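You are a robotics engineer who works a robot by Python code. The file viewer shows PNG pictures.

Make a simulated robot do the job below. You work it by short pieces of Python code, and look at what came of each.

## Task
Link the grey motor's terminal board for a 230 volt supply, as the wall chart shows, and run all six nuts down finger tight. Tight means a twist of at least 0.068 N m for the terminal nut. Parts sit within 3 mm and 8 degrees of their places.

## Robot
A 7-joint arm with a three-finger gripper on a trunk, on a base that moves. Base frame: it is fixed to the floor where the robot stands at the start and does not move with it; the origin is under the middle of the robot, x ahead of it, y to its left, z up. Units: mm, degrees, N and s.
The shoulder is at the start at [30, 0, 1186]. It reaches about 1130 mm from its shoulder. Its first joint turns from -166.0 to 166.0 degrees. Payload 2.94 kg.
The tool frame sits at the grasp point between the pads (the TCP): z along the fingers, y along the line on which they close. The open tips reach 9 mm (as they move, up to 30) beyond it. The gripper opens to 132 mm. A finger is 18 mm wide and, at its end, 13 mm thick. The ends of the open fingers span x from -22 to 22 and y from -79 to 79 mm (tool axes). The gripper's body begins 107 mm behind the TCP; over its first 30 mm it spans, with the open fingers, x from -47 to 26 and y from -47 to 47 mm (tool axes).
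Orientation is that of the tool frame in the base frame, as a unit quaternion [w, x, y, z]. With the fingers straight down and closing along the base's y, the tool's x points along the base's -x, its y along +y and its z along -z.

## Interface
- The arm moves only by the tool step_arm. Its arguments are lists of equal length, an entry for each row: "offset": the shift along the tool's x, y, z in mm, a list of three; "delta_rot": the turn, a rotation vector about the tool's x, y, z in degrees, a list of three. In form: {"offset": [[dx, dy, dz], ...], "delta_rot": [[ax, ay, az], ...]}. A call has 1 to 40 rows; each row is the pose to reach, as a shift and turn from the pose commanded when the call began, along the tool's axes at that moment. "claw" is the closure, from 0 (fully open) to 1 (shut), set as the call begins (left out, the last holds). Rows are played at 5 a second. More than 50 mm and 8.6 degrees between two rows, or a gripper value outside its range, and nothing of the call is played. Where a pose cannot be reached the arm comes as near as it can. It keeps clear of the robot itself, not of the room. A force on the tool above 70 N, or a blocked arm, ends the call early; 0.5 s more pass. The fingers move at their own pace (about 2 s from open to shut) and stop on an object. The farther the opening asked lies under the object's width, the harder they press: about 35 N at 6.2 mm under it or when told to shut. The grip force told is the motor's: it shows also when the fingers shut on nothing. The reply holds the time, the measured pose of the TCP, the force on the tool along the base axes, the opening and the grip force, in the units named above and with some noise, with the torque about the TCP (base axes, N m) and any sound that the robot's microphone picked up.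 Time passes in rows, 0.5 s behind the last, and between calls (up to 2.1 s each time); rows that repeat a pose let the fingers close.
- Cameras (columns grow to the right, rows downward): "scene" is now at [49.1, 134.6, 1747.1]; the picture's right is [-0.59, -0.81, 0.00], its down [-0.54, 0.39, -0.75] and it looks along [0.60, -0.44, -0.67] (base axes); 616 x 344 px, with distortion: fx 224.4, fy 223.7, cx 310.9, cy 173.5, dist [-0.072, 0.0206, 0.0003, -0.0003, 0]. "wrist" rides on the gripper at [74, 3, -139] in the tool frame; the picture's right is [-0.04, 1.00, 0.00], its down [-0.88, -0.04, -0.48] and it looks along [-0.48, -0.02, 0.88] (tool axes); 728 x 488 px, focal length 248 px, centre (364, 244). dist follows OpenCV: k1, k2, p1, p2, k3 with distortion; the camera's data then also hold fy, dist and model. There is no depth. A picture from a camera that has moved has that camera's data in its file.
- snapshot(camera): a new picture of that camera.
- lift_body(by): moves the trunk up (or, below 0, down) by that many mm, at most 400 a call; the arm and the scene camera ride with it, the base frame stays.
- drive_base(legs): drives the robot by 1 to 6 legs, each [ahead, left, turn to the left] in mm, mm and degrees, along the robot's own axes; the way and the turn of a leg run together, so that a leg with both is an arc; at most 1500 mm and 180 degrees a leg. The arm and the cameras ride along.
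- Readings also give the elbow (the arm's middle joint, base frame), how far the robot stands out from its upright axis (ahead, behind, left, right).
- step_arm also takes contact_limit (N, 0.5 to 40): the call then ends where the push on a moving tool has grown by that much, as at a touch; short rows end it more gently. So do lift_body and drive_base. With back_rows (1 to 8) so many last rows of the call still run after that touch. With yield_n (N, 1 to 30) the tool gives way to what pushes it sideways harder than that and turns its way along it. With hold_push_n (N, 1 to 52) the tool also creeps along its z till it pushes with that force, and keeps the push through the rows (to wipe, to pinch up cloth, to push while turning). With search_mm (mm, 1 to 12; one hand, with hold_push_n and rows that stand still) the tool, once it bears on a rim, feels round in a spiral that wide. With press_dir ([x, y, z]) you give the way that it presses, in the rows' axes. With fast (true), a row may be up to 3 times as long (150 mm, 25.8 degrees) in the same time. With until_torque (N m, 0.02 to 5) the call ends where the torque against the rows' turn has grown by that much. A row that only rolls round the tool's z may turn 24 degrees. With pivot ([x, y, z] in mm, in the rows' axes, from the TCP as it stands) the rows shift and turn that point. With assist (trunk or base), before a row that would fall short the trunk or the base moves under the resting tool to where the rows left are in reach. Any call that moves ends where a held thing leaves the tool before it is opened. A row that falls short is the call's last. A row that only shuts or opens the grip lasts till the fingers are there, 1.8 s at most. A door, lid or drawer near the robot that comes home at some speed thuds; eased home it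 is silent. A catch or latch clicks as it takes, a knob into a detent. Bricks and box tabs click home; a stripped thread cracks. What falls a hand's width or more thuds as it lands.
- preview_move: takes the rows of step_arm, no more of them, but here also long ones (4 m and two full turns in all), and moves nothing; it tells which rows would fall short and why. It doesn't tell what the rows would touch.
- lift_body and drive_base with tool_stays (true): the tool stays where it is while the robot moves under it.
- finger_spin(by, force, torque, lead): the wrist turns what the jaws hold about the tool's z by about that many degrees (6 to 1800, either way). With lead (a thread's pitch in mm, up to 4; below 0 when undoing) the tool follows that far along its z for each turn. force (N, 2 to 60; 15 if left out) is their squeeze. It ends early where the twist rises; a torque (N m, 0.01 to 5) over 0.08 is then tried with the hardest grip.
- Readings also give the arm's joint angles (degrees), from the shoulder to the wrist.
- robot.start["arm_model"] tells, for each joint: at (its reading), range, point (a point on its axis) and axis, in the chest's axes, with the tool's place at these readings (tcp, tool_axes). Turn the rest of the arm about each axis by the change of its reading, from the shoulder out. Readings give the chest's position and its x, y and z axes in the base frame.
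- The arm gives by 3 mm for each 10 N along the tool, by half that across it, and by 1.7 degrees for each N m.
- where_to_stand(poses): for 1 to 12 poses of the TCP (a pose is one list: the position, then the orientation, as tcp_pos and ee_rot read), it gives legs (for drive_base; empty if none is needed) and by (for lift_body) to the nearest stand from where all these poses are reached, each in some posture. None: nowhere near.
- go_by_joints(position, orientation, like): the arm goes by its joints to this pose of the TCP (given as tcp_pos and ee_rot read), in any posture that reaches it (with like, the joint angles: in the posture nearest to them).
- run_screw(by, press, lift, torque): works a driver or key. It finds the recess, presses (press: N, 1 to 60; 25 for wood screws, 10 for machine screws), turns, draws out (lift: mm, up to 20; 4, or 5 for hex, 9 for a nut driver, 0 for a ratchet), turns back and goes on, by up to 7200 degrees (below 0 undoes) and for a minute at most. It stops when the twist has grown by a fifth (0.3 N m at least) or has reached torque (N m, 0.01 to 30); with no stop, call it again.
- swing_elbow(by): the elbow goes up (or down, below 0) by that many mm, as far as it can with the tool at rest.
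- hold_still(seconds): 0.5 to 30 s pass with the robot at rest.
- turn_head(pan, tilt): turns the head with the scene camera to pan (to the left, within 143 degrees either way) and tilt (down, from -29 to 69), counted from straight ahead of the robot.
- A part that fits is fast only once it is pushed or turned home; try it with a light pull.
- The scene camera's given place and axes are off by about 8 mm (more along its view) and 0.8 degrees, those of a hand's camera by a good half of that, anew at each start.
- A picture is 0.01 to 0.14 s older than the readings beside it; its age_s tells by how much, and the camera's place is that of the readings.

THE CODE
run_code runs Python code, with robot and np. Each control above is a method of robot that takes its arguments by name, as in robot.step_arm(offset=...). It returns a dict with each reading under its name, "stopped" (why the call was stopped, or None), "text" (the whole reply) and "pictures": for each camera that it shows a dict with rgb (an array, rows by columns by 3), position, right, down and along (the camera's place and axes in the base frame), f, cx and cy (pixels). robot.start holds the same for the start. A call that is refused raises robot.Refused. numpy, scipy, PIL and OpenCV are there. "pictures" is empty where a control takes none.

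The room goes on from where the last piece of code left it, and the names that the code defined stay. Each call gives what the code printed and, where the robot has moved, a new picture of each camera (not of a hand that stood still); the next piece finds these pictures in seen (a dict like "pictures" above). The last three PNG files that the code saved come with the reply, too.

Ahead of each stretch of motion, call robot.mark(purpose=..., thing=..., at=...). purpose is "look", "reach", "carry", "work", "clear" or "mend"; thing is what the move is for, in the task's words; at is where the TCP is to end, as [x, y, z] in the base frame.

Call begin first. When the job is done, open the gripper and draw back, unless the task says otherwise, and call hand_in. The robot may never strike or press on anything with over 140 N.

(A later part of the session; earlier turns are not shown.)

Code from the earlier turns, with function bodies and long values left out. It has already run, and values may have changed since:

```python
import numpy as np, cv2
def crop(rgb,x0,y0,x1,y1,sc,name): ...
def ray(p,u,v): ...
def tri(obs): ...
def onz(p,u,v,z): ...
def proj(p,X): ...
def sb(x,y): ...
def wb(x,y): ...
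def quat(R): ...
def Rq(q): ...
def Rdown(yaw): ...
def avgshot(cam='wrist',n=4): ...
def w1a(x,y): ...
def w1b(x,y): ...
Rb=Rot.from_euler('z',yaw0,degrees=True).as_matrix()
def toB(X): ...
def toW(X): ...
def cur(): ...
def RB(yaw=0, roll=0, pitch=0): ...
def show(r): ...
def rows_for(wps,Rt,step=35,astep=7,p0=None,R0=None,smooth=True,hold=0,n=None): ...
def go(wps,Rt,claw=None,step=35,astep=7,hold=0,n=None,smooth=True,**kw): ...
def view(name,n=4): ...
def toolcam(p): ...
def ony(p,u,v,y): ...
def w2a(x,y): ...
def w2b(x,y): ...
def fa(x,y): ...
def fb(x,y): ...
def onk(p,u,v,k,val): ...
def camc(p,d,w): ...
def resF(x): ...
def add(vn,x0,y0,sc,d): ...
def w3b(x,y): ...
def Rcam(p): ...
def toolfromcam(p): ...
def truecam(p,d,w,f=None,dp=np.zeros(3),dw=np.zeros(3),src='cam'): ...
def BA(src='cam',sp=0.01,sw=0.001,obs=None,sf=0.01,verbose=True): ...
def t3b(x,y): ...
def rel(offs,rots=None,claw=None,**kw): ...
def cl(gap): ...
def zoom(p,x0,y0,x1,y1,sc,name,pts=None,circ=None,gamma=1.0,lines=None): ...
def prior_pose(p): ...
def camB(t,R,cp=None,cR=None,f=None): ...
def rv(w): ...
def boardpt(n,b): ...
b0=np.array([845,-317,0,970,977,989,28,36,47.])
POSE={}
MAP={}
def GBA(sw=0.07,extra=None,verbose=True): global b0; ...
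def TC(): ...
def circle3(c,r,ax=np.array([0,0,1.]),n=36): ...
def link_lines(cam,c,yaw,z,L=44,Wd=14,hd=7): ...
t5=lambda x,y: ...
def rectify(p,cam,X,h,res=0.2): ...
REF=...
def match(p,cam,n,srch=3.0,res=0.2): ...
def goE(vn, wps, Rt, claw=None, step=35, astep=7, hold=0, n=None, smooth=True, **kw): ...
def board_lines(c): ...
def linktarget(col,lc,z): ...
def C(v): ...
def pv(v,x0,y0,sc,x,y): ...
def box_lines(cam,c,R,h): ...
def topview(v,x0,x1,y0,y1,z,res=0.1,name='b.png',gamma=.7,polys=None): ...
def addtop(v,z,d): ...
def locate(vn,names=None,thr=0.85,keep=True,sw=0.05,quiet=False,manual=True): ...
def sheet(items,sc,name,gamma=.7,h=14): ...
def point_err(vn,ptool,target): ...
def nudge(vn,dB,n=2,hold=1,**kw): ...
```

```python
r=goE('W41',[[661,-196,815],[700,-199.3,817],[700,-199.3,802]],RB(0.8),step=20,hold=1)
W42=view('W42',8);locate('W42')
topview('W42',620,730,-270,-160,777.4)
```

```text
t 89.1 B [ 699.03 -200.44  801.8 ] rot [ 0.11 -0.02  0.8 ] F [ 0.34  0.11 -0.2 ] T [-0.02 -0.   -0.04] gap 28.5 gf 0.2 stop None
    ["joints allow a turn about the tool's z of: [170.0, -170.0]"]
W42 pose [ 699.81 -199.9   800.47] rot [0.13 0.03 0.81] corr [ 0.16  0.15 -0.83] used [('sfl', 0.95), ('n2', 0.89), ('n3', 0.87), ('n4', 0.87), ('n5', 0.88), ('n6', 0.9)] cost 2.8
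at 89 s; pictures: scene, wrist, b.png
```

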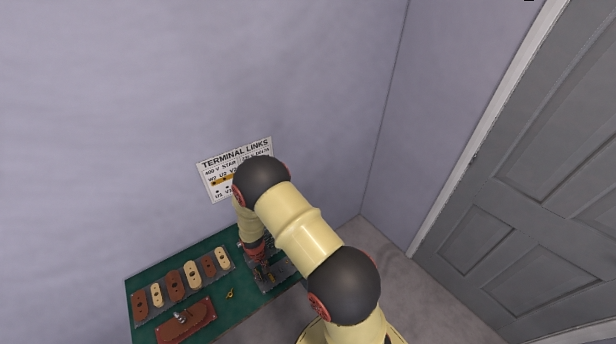

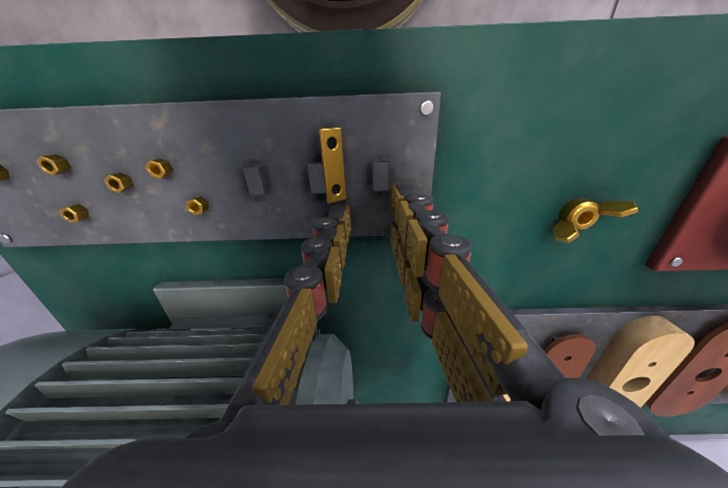

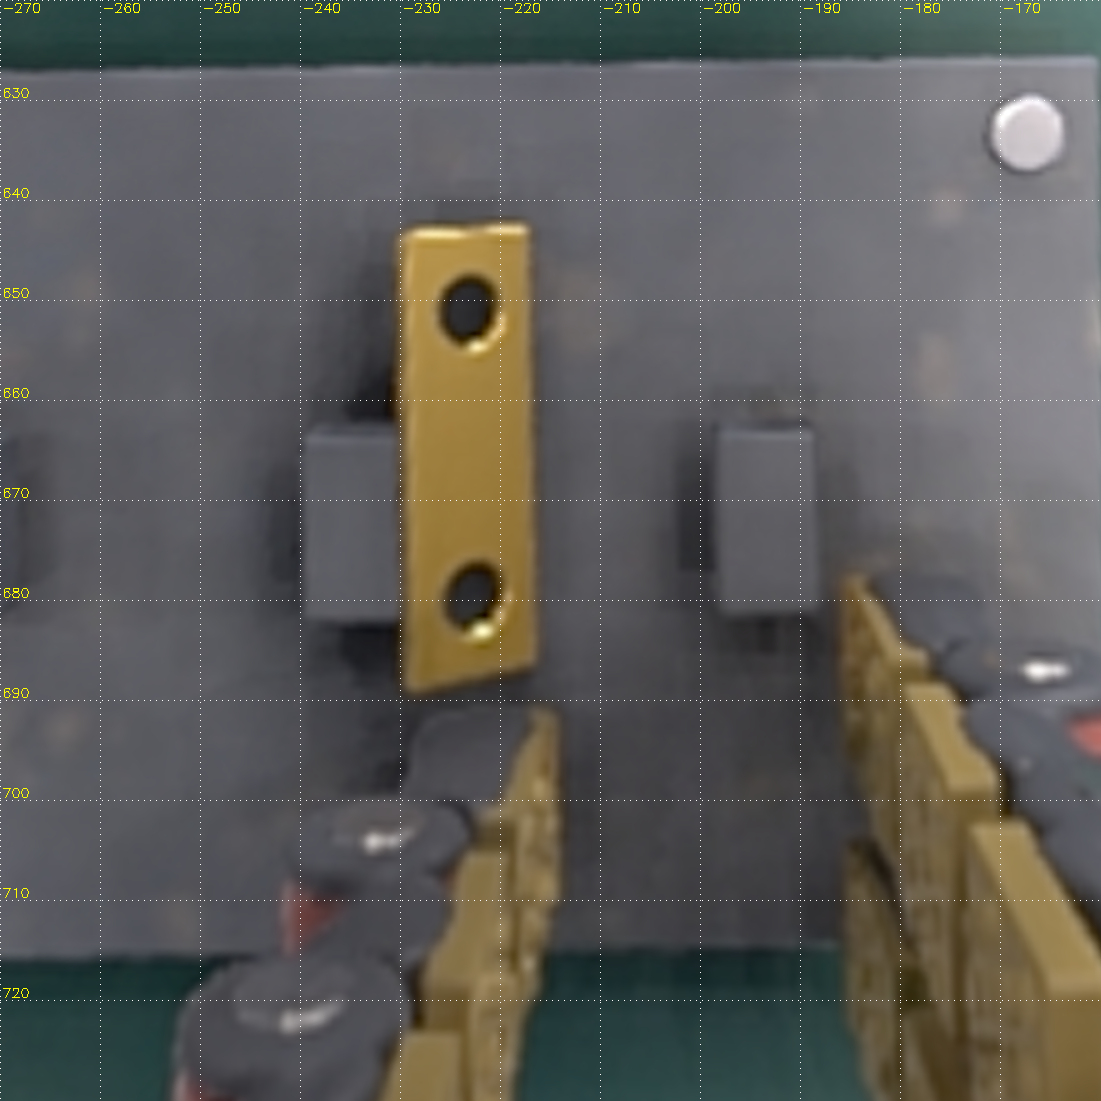

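```python
r=rel([[0.5,.8,1.2],[1.5,.9,1.8]]+[[x,.9,1.8] for x in [4,8,12,16,20,24,28,31,33,33]],hold_push_n=1.5)
W43=view('W43',8);locate('W43')
topview('W43',590,700,-270,-160,777.4)
```

```text
t 91.7 B [ 666.38 -199.3   799.9 ] rot [ 0.11 -0.02  0.91] F [-0.06 -0.19  1.4 ] T [-0.05 -0.04  0.06] gap 28.5 gf 0.1 stop None
    ["joints allow a turn about the tool's z of: [170.0, -170.0]"]
W43 pose [ 666.77 -199.55  798.92] rot [ 0.15 -0.03  0.86] corr [ 0.45 -0.62 -0.41] used [('sfl', 0.87), ('n6', 0.89)] cost 2.9
at 92 s; pictures: scene, wrist, b.png
```

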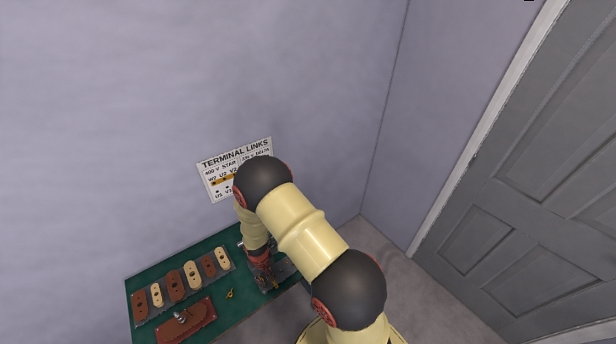

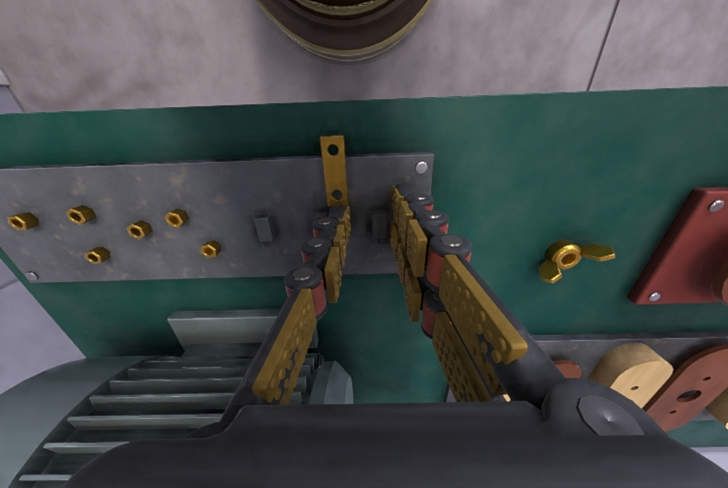

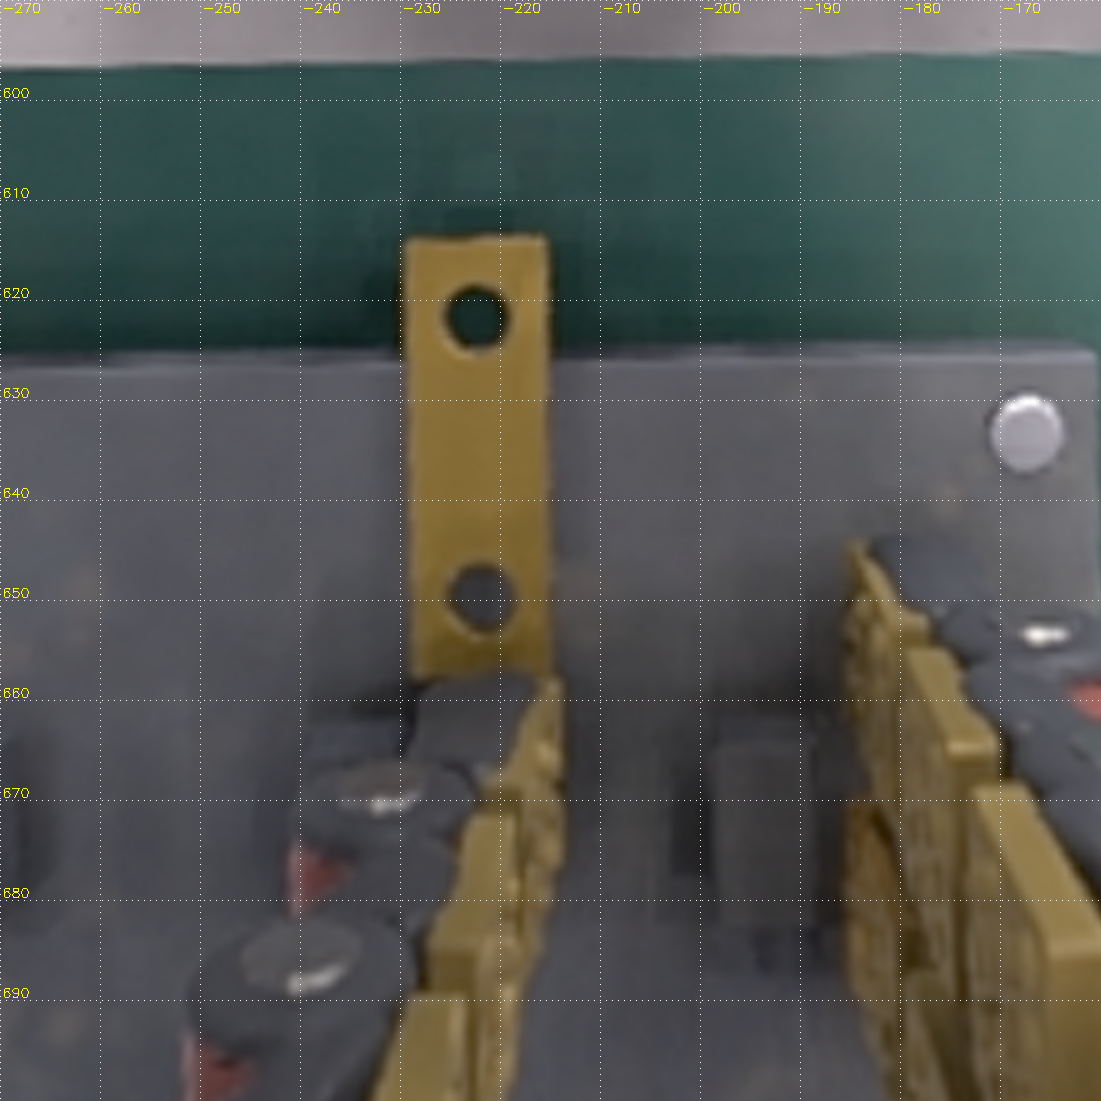

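```python
r=rel([[x,0,0] for x in [1.5,3.5,5.5,7,7]],hold_push_n=1.5)
W44=view('W44',8);locate('W44')
topview('W44',590,700,-270,-160,777.4)
```

```text
t 92.9 B [ 660.2  -199.82  799.8 ] rot [ 0.11 -0.02  0.8 ] F [ 1.61 -0.56  1.6 ] T [-0.03 -0.01  0.01] gap 28.5 gf 0.1 stop None
    ["joints allow a turn about the tool's z of: [170.0, -170.0]"]
W44 pose [ 659.69 -199.34  799.38] rot [ 0.09 -0.09  0.83] corr [0.23 0.24 0.11] used [('sbr', 0.87), ('n3', 0.86), ('n6', 0.89)] cost 2.0
at 93 s; pictures: scene, wrist, b.png
```

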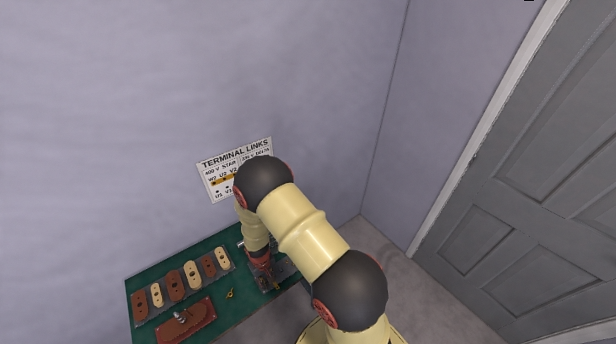

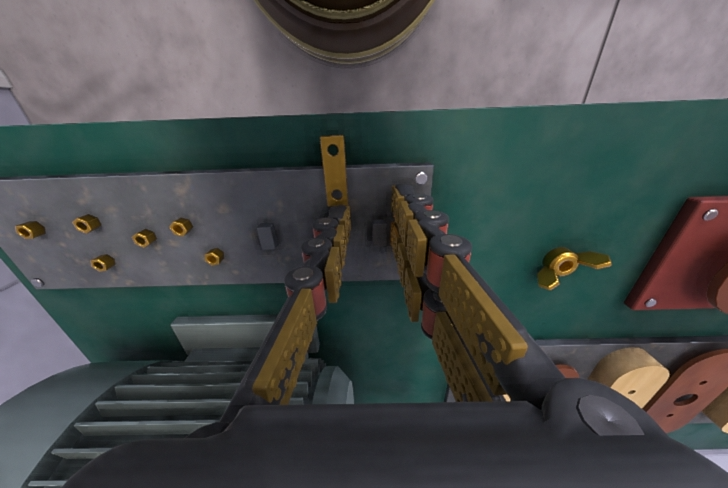

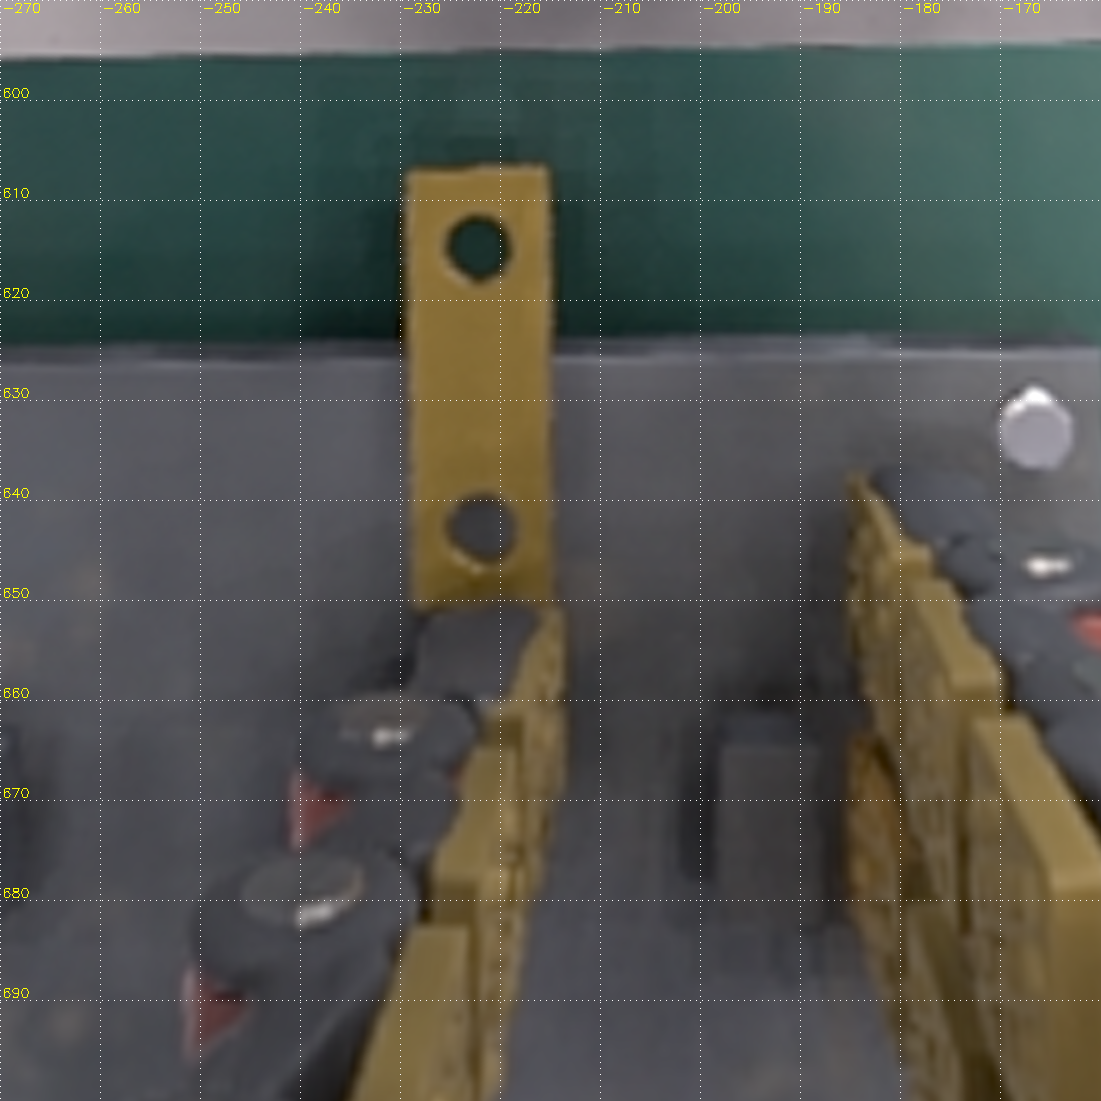

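```python
robot.mark(purpose="reach",thing="third link",at=toW([603.2,-222.4,795.4]).tolist())
r=goE('W44',[[660.5,-199.5,815],[602.5,-222.4,820],[602.5,-222.4,806]],RB(0.8),claw=cl(22.5),step=25,hold=1)
W45=view('W45',8);locate('W45')
topview('W45',570,680,-275,-165,777.4)
```

```text
t 94.6 B [ 602.76 -221.63  807.8 ] rot [-0.02 -0.11  0.8 ] F [ 0.29  1.37 -1.3 ] T [ 0.04 -0.02 -0.01] gap 23.8 gf 0.0 stop None
    ["joints allow a turn about the tool's z of: [170.0, -170.0]"]
W45 pose [ 603.48 -222.17  806.42] rot [ 0.02 -0.03  0.89] corr [ 0.69  0.24 -0.67] used [('sbr', 0.94), ('sfr', 0.89)] cost 4.2
at 95 s; pictures: scene, wrist, b.png
```

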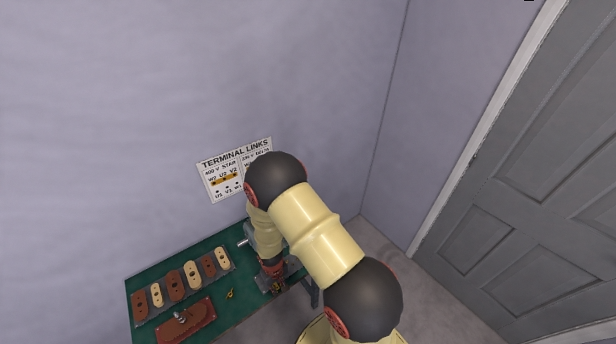

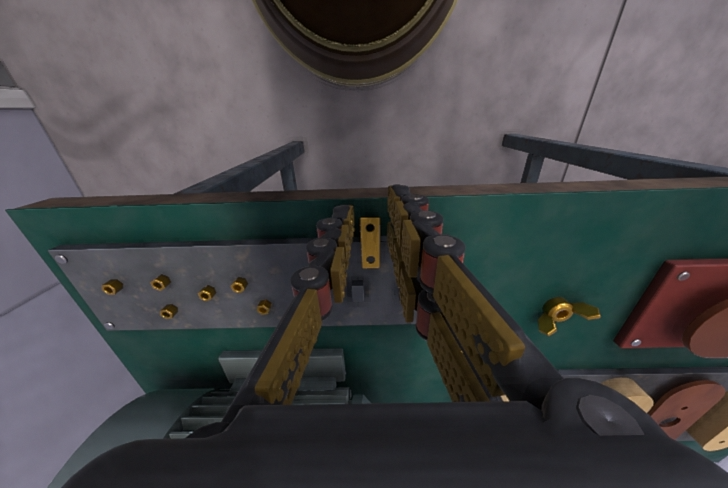

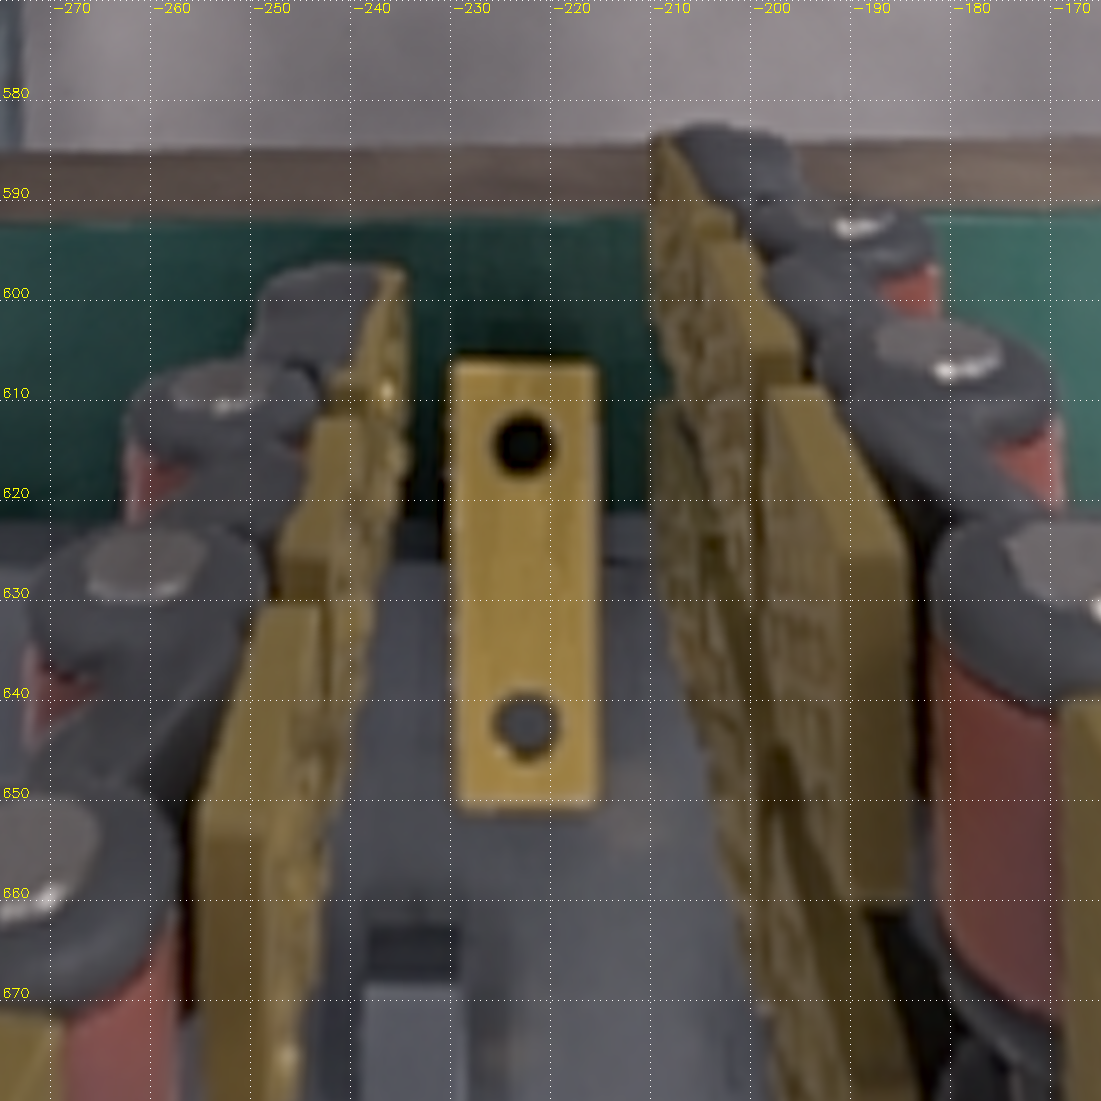

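```python
r=rel([[.1,-.2,z] for z in [2.5,5,7.5,9.5,11,11]],contact_limit=3)
W46=view('W46',4);locate('W46')
if r['stopped'] is None and POSE['W46'][0][0]>602.2:
    r=rel([[0,0,0]]*5,claw=cl(10.8))
    W47=view('W47',8);locate('W47')
    zoom(W47,330,175,420,295,10,'a.png',gamma=.7,lines=link_lines(TC(),[-24.9,-.25],0,18))
    if 13.5<r['finger_gap']<14.8 and r['grasp_force']>6:
        tg=linktarget(('V1','U2'),[-24.9,-.25],1012)
        robot.mark(purpose="carry",thing="third link onto studs V1-U2",at=toW([tg[0],tg[1],1000]).tolist())
        r=rel([[0.2,0,-1.5],[0.2,0,-4],[0,0,-8],[-1,0,-14],[-3,0,-21],[-6,0,-27],[-8,0,-30]])
        W48=view('W48',8);locate('W48')
        zoom(W48,330,175,420,295,10,'b.png',gamma=.7,lines=link_lines(TC(),[-24.9,-.25],0,18))
else: topview('W46',570,680,-275,-165,777.4)
```

```text
t 95.9 B [ 601.83 -222.71  795.2 ] rot [0.  0.  0.8] F [ 0.37  0.21 -1.  ] T [0.06 0.03 0.01] gap 23.8 gf 0.1 stop None
    ["joints allow a turn about the tool's z of: [330.0, -170.0]"]
W46 pose [ 602.48 -223.03  795.04] rot [-0.03  0.07  0.88] corr [ 0.44 -0.26  0.17] used [('sbr', 0.93), ('sfr', 0.87)] cost 2.0
t 97.7 B [ 603.25 -223.54  795.2 ] rot [-0.08  0.24  0.91] F [0.56 0.15 1.  ] T [-0.03 -0.01  0.02] gap 14.0 gf 9.6 stop None
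    ['mean force: [0.05, -0.07, 0.45]', "joints allow a turn about the tool's z of: [330.0, -170.0]"]
W47 pose [ 603.63 -223.15  795.05] rot [-0.13  0.23  0.88] corr [ 1.13 -0.2   0.04] used [('sbr', 0.94), ('sfr', 0.93)] cost 6.7
t 99.5 B [ 610.04 -223.82  825.3 ] rot [-0.08  0.24  0.91] F [ 0.99  0.55 -0.3 ] T [0.01 0.01 0.03] gap 14.0 gf 10.2 stop None
    ["joints allow a turn about the tool's z of: [170.0, -170.0]"]
W48 pose [ 610.61 -223.08  824.21] rot [-0.07  0.23  0.87] corr [ 0.46  0.19 -0.61] used [('sbr', 0.96), ('sfr', 0.91)] cost 3.9
at 100 s; pictures: scene, wrist, a.png, b.png
```

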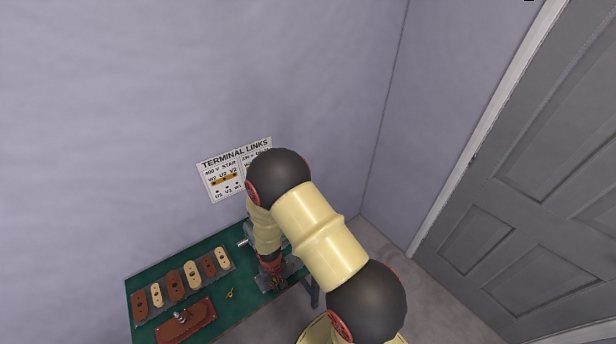

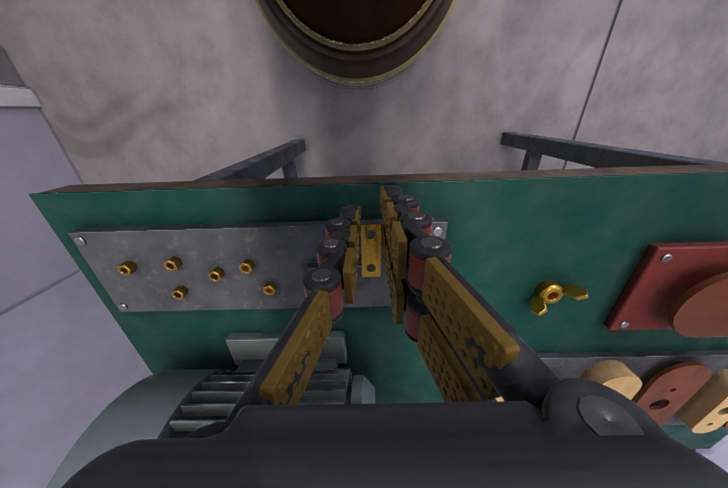

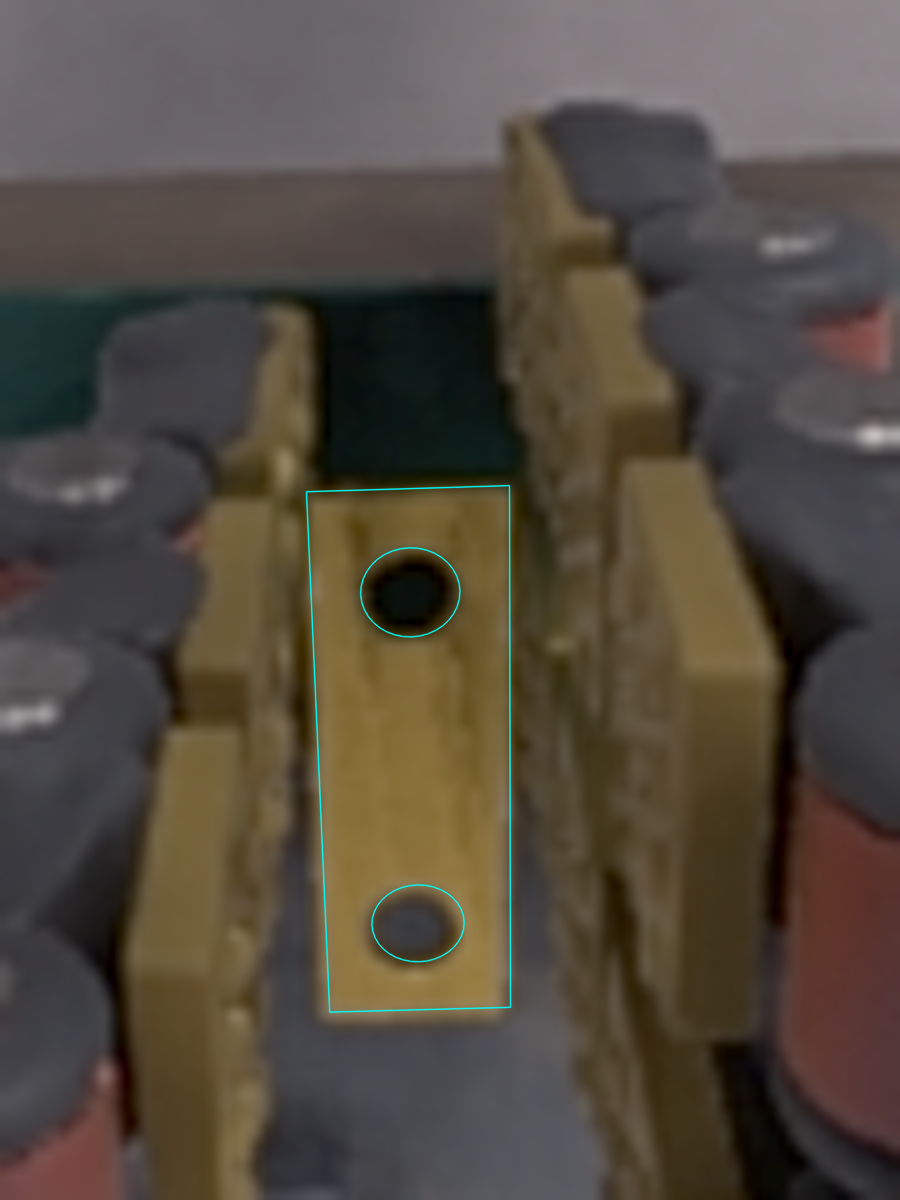

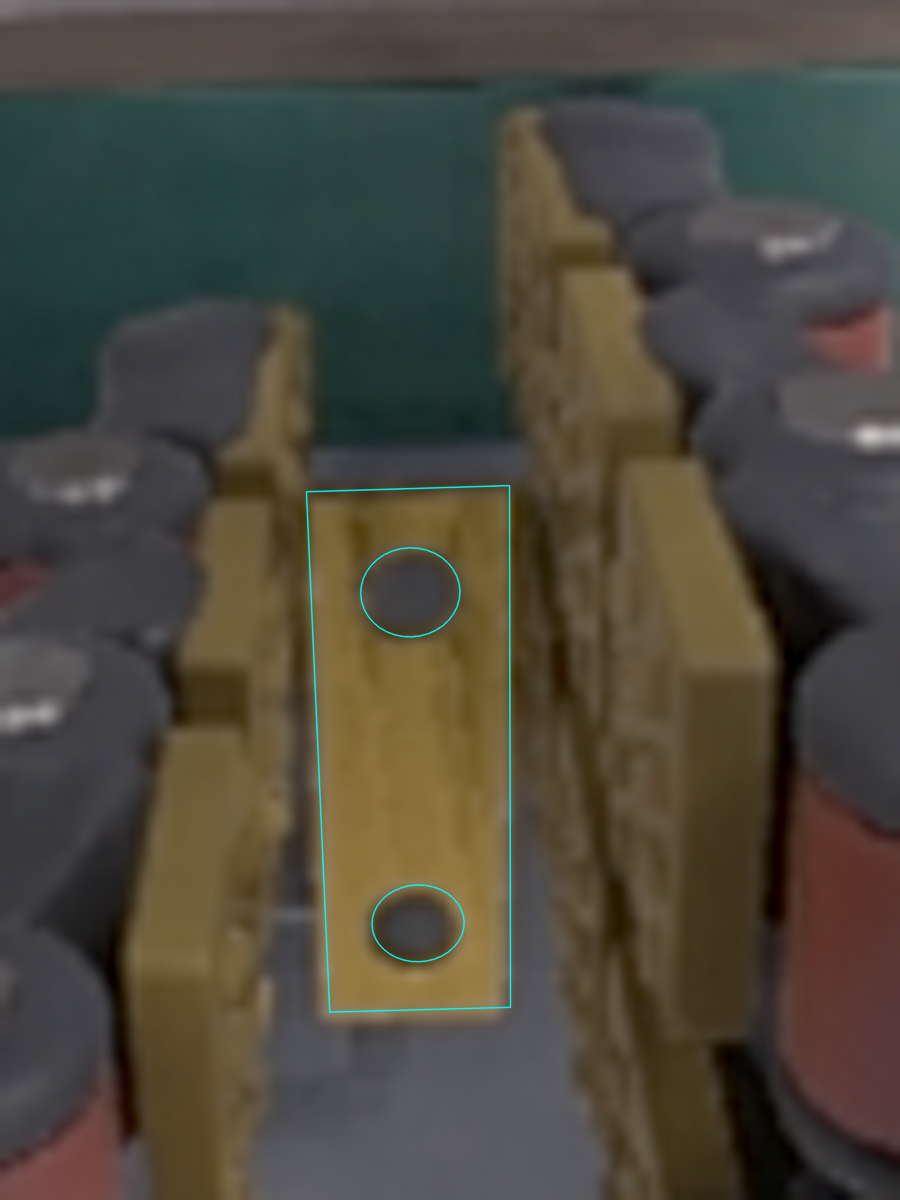

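```python
lc=np.array([-25.1,-0.45]);cen=(boardpt('V1',b0)+boardpt('U2',b0))/2
Rt=RB(b0[2]+.45);tg=cen-(Rb.T@Rt)@[lc[0],lc[1],0];tg[2]=1012;print(tg)
r=goE('W48',[[635,-230,940],[700,-270,1050],[tg[0],tg[1],1048],tg],Rt,step=32,hold=2)
W49=view('W49',8);locate('W49');print(point_err('W49',[lc[0],lc[1],19.7],cen))
zoom(W49,295,165,445,295,9,'a.png',gamma=.7,lines=board_lines(C('W49'))+link_lines(TC(),lc,0.45,17.7))
```

```text
[ 822.01 -316.15 1012.  ]
t 104.0 B [ 821.11 -317.43 1014.  ] rot [ 0.32 -0.16  1.02] F [0.06 0.19 0.1 ] T [0.01 0.02 0.02] gap 14.0 gf 10.2 stop None
    ['mean force: [0.06, 0.02, -0.25]', "joints allow a turn about the tool's z of: [180.0, -160.0]"]
W49 pose [ 821.21 -317.71 1013.57] rot [ 0.23 -0.14  0.94] corr [ 0.11 -0.35  0.07] used [('lW', 0.85)] cost 0.3
[ 0.75  1.59 -5.76]
at 104 s; pictures: scene, wrist, a.png
```

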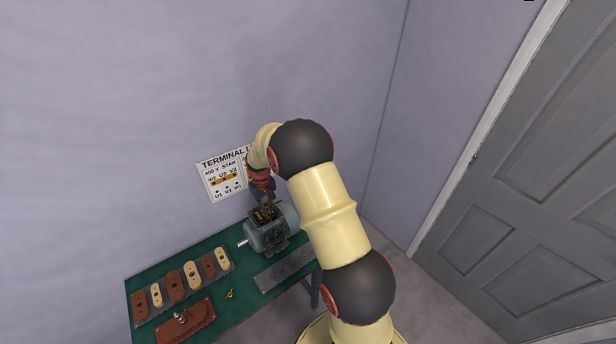

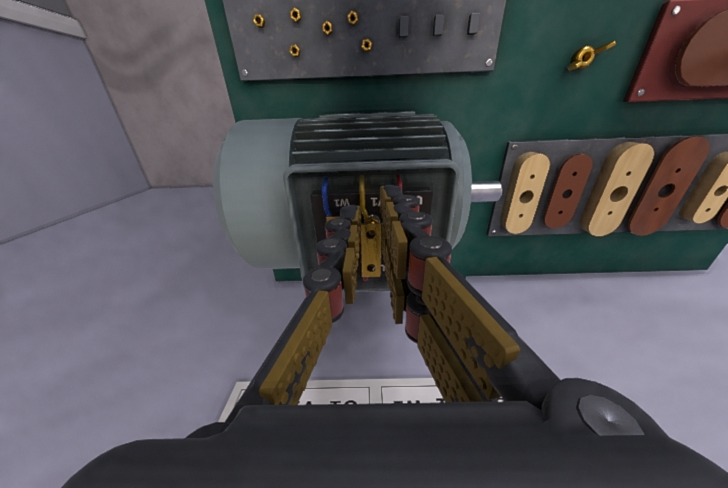

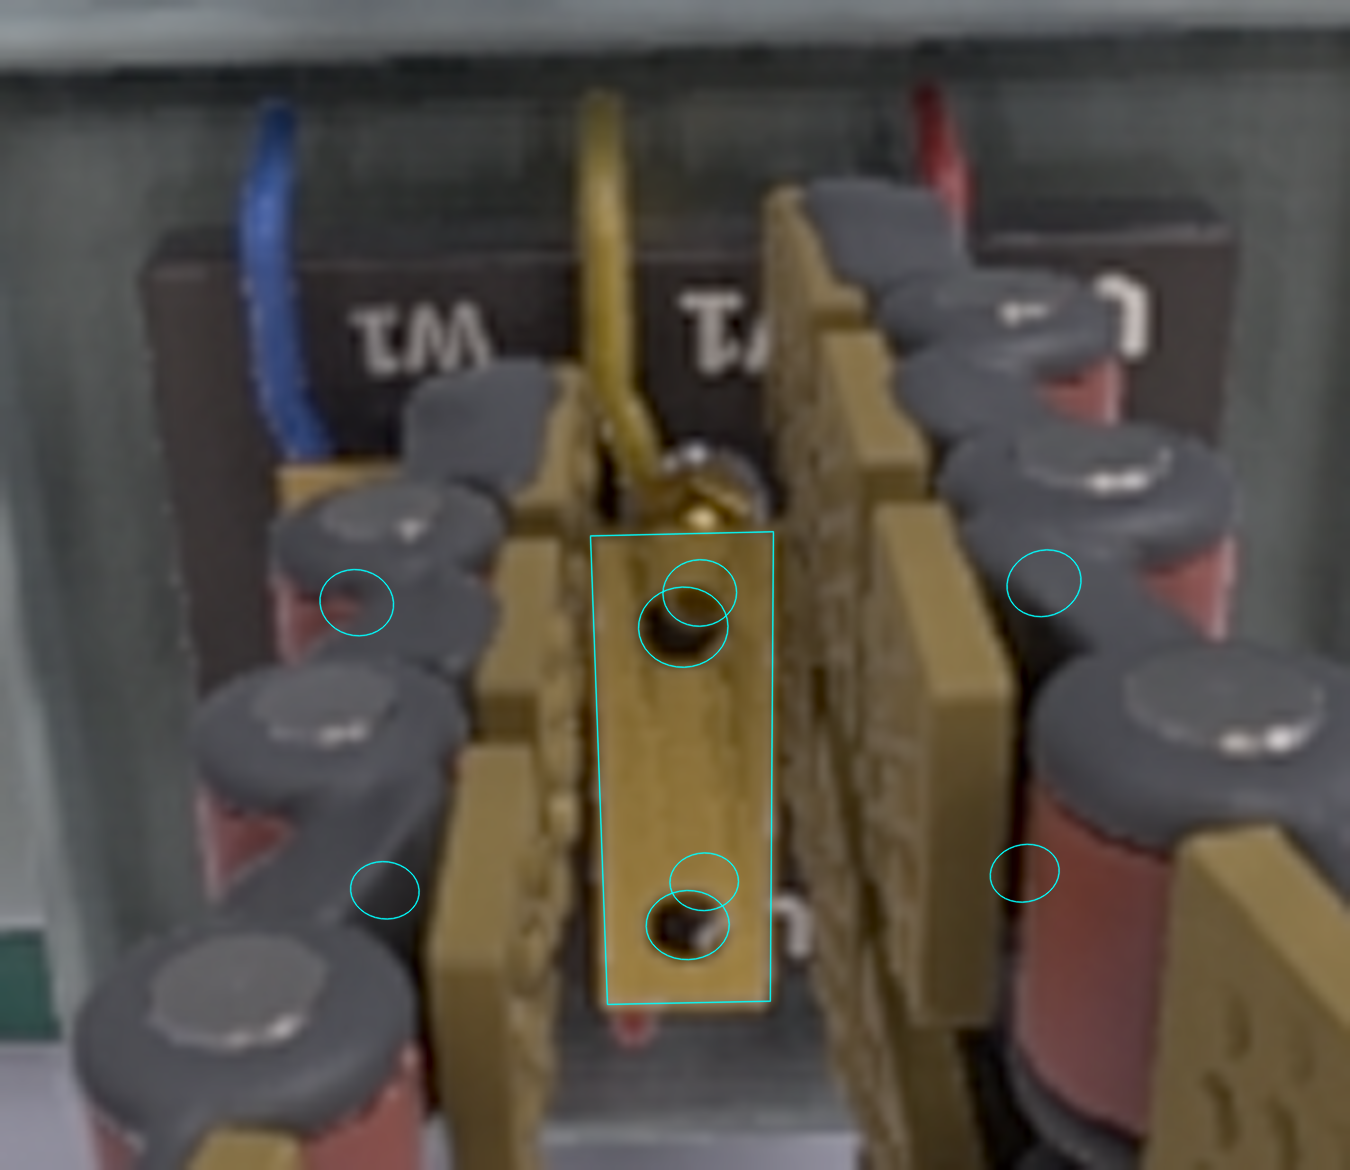

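```python
# small templates: the digit 1 of each label, and the board's front corners
for k in 'WVU':
    MAP['l'+k+'1']=MAP['l'+k]+[0,-3.8,0];REF['l'+k+'1']=('W6',(4.5,3.2))
MAP['lcr']=boardpt('cfr',b0)+[2,0,0];MAP['lcl']=boardpt('cfl',b0)+[2,0,0];REF['lcr']=('W7',(3.5,3.5));REF['lcl']=('W11',(3.5,3.5))
BN=['lW','lV','lU','lW1','lV1','lU1','lcr','lcl','sbr','sbl']
locate('W49',BN,keep=False)
e=point_err('W49',[lc[0],lc[1],19.7],cen);print(e)
r=nudge('W49',[e[0],e[1]+.3,e[2]+1.7])
W50=view('W50',8);locate('W50',BN,keep=False);print(point_err('W50',[lc[0],lc[1],19.7],cen))
zoom(W50,345,205,400,290,14,'a.png',gamma=.7)
```

```text
W49 pose [ 821.2  -317.74 1013.2 ] rot [ 0.22 -0.14  0.98] corr [ 0.09 -0.38 -0.3 ] used [('lW', 0.85), ('lW1', 0.95), ('lV1', 0.98), ('lcl', 0.89)] cost 32.1
[ 0.77  1.6  -5.4 ]
t 104.7 B [ 821.47 -316.18 1009.7 ] rot [ 0.21 -0.15  1.02] F [1.32 0.25 0.3 ] T [0.   0.01 0.03] gap 14.0 gf 9.4 stop None
    ["joints allow a turn about the tool's z of: [180.0, -160.0]"]
W50 pose [ 822.06 -315.63 1009.91] rot [ 0.16 -0.11  0.98] corr [0.27 0.18 0.03] used [('lW', 0.88), ('lW1', 0.97), ('lV1', 0.96)] cost 0.5
[-0.09 -0.48 -2.09]
at 105 s; pictures: scene, wrist, a.png
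```

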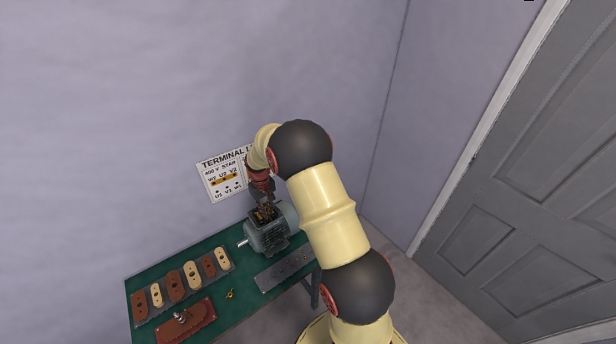

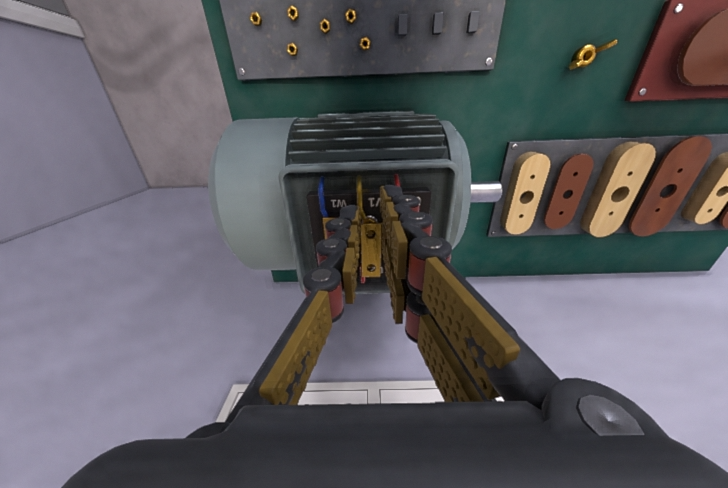

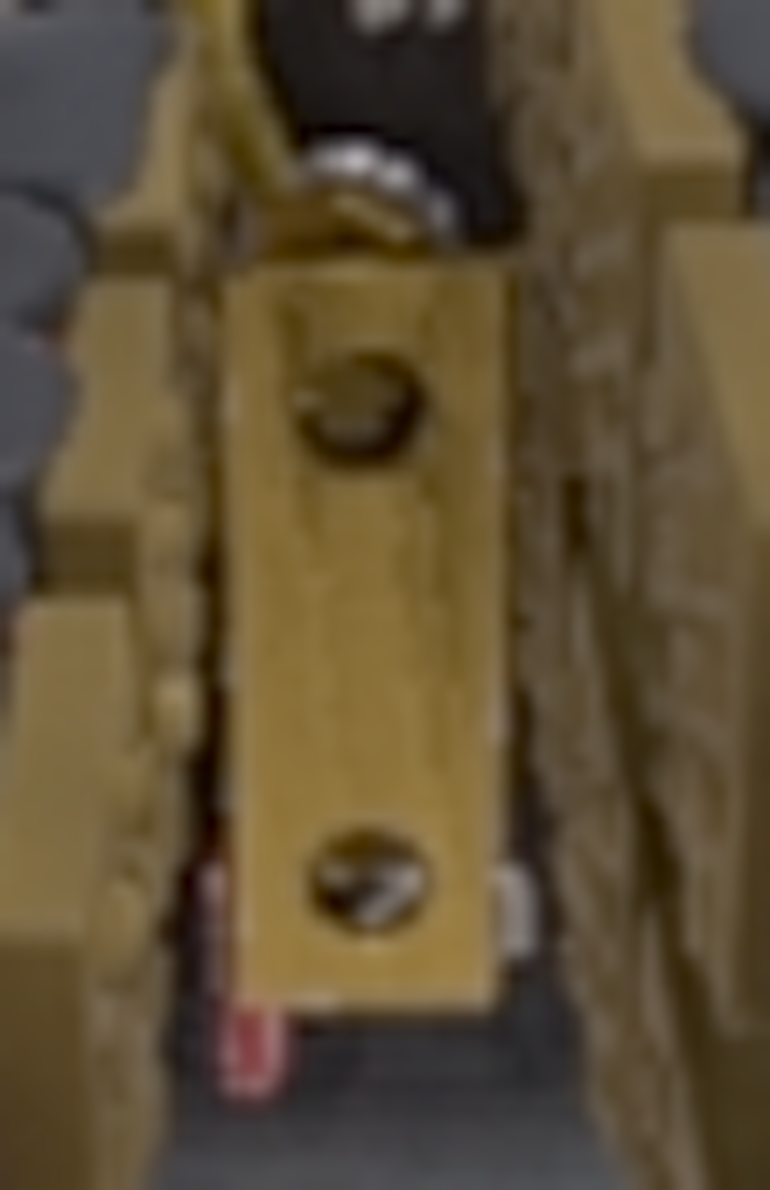

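```python
r=rel([[0,-.4,z] for z in [0.6,1.3,2,2.8,3.6,4.5,5.5,6.8,8,8.6]],contact_limit=2.5)
W51=view('W51',8);locate('W51',BN,keep=False);print(point_err('W51',[lc[0],lc[1],19.7],cen))
zoom(W51,345,205,400,290,14,'a.png',gamma=.7,lines=link_lines(TC(),lc,0.45,17.7))
```

```text
t 106.9 B [ 822.16 -315.96  999.4 ] rot [ 0.21 -0.15  1.02] F [ 0.03 -0.63 -0.5 ] T [ 0.   -0.02  0.  ] gap 14.0 gf 10.0 stop None
    ["joints allow a turn about the tool's z of: [180.0, -160.0]"]
W51 pose [ 822.07 -315.7   999.98] rot [ 0.19 -0.11  0.94] corr [0.11 0.1  0.05] used [('lW1', 0.95), ('lV1', 0.96)] cost 0.3
[-0.09 -0.41  7.84]
at 107 s; pictures: scene, wrist, a.png
```

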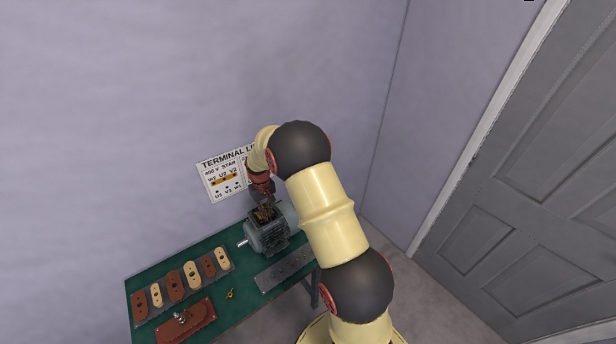

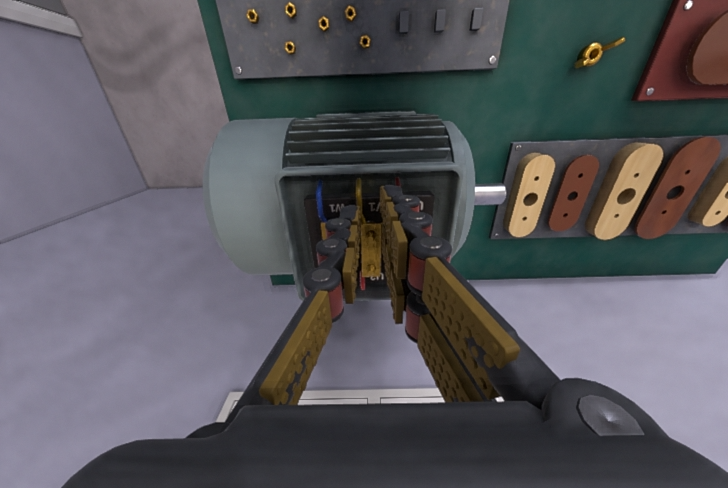

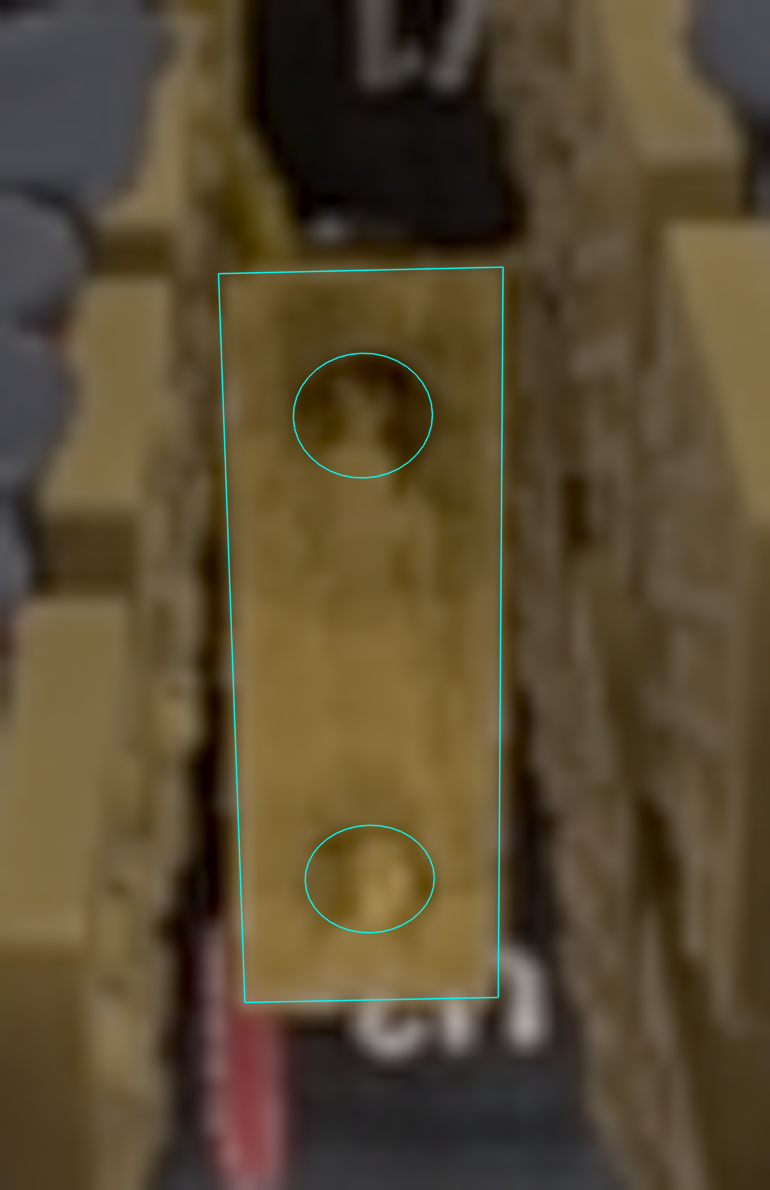

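```python
robot.mark(purpose="clear",thing="third link",at=toW([800,-330,1045]).tolist())
r=rel([[0,0,-1],[0,0,-1.8],[0,0,-1.8],[0,0,-1.8],[0,0,-7],[0,0,-17],[5,-2,-30],[13,-5,-40],[22,-8,-45]],claw=cl(18.3))
W52=view('W52',8);locate('W52',BN,keep=False)
zoom(W52,300,170,450,300,9,'a.png',gamma=.7)
```

```text
t 109.5 B [ 799.62 -324.89 1045.1 ] rot [ 0.32 -0.16  1.02] F [ 0.1  -0.03  1.  ] T [-0.02  0.02  0.  ] gap 18.5 gf 0.1 stop None
    ["joints allow a turn about the tool's z of: [180.0, -160.0]"]
W52 pose [ 799.82 -324.81 1045.01] rot [ 0.28 -0.16  0.95] corr [ 0.19 -0.25  0.  ] used [('lV1', 0.95), ('sbl', 0.85)] cost 0.9
at 110 s; pictures: scene, wrist, a.png
```

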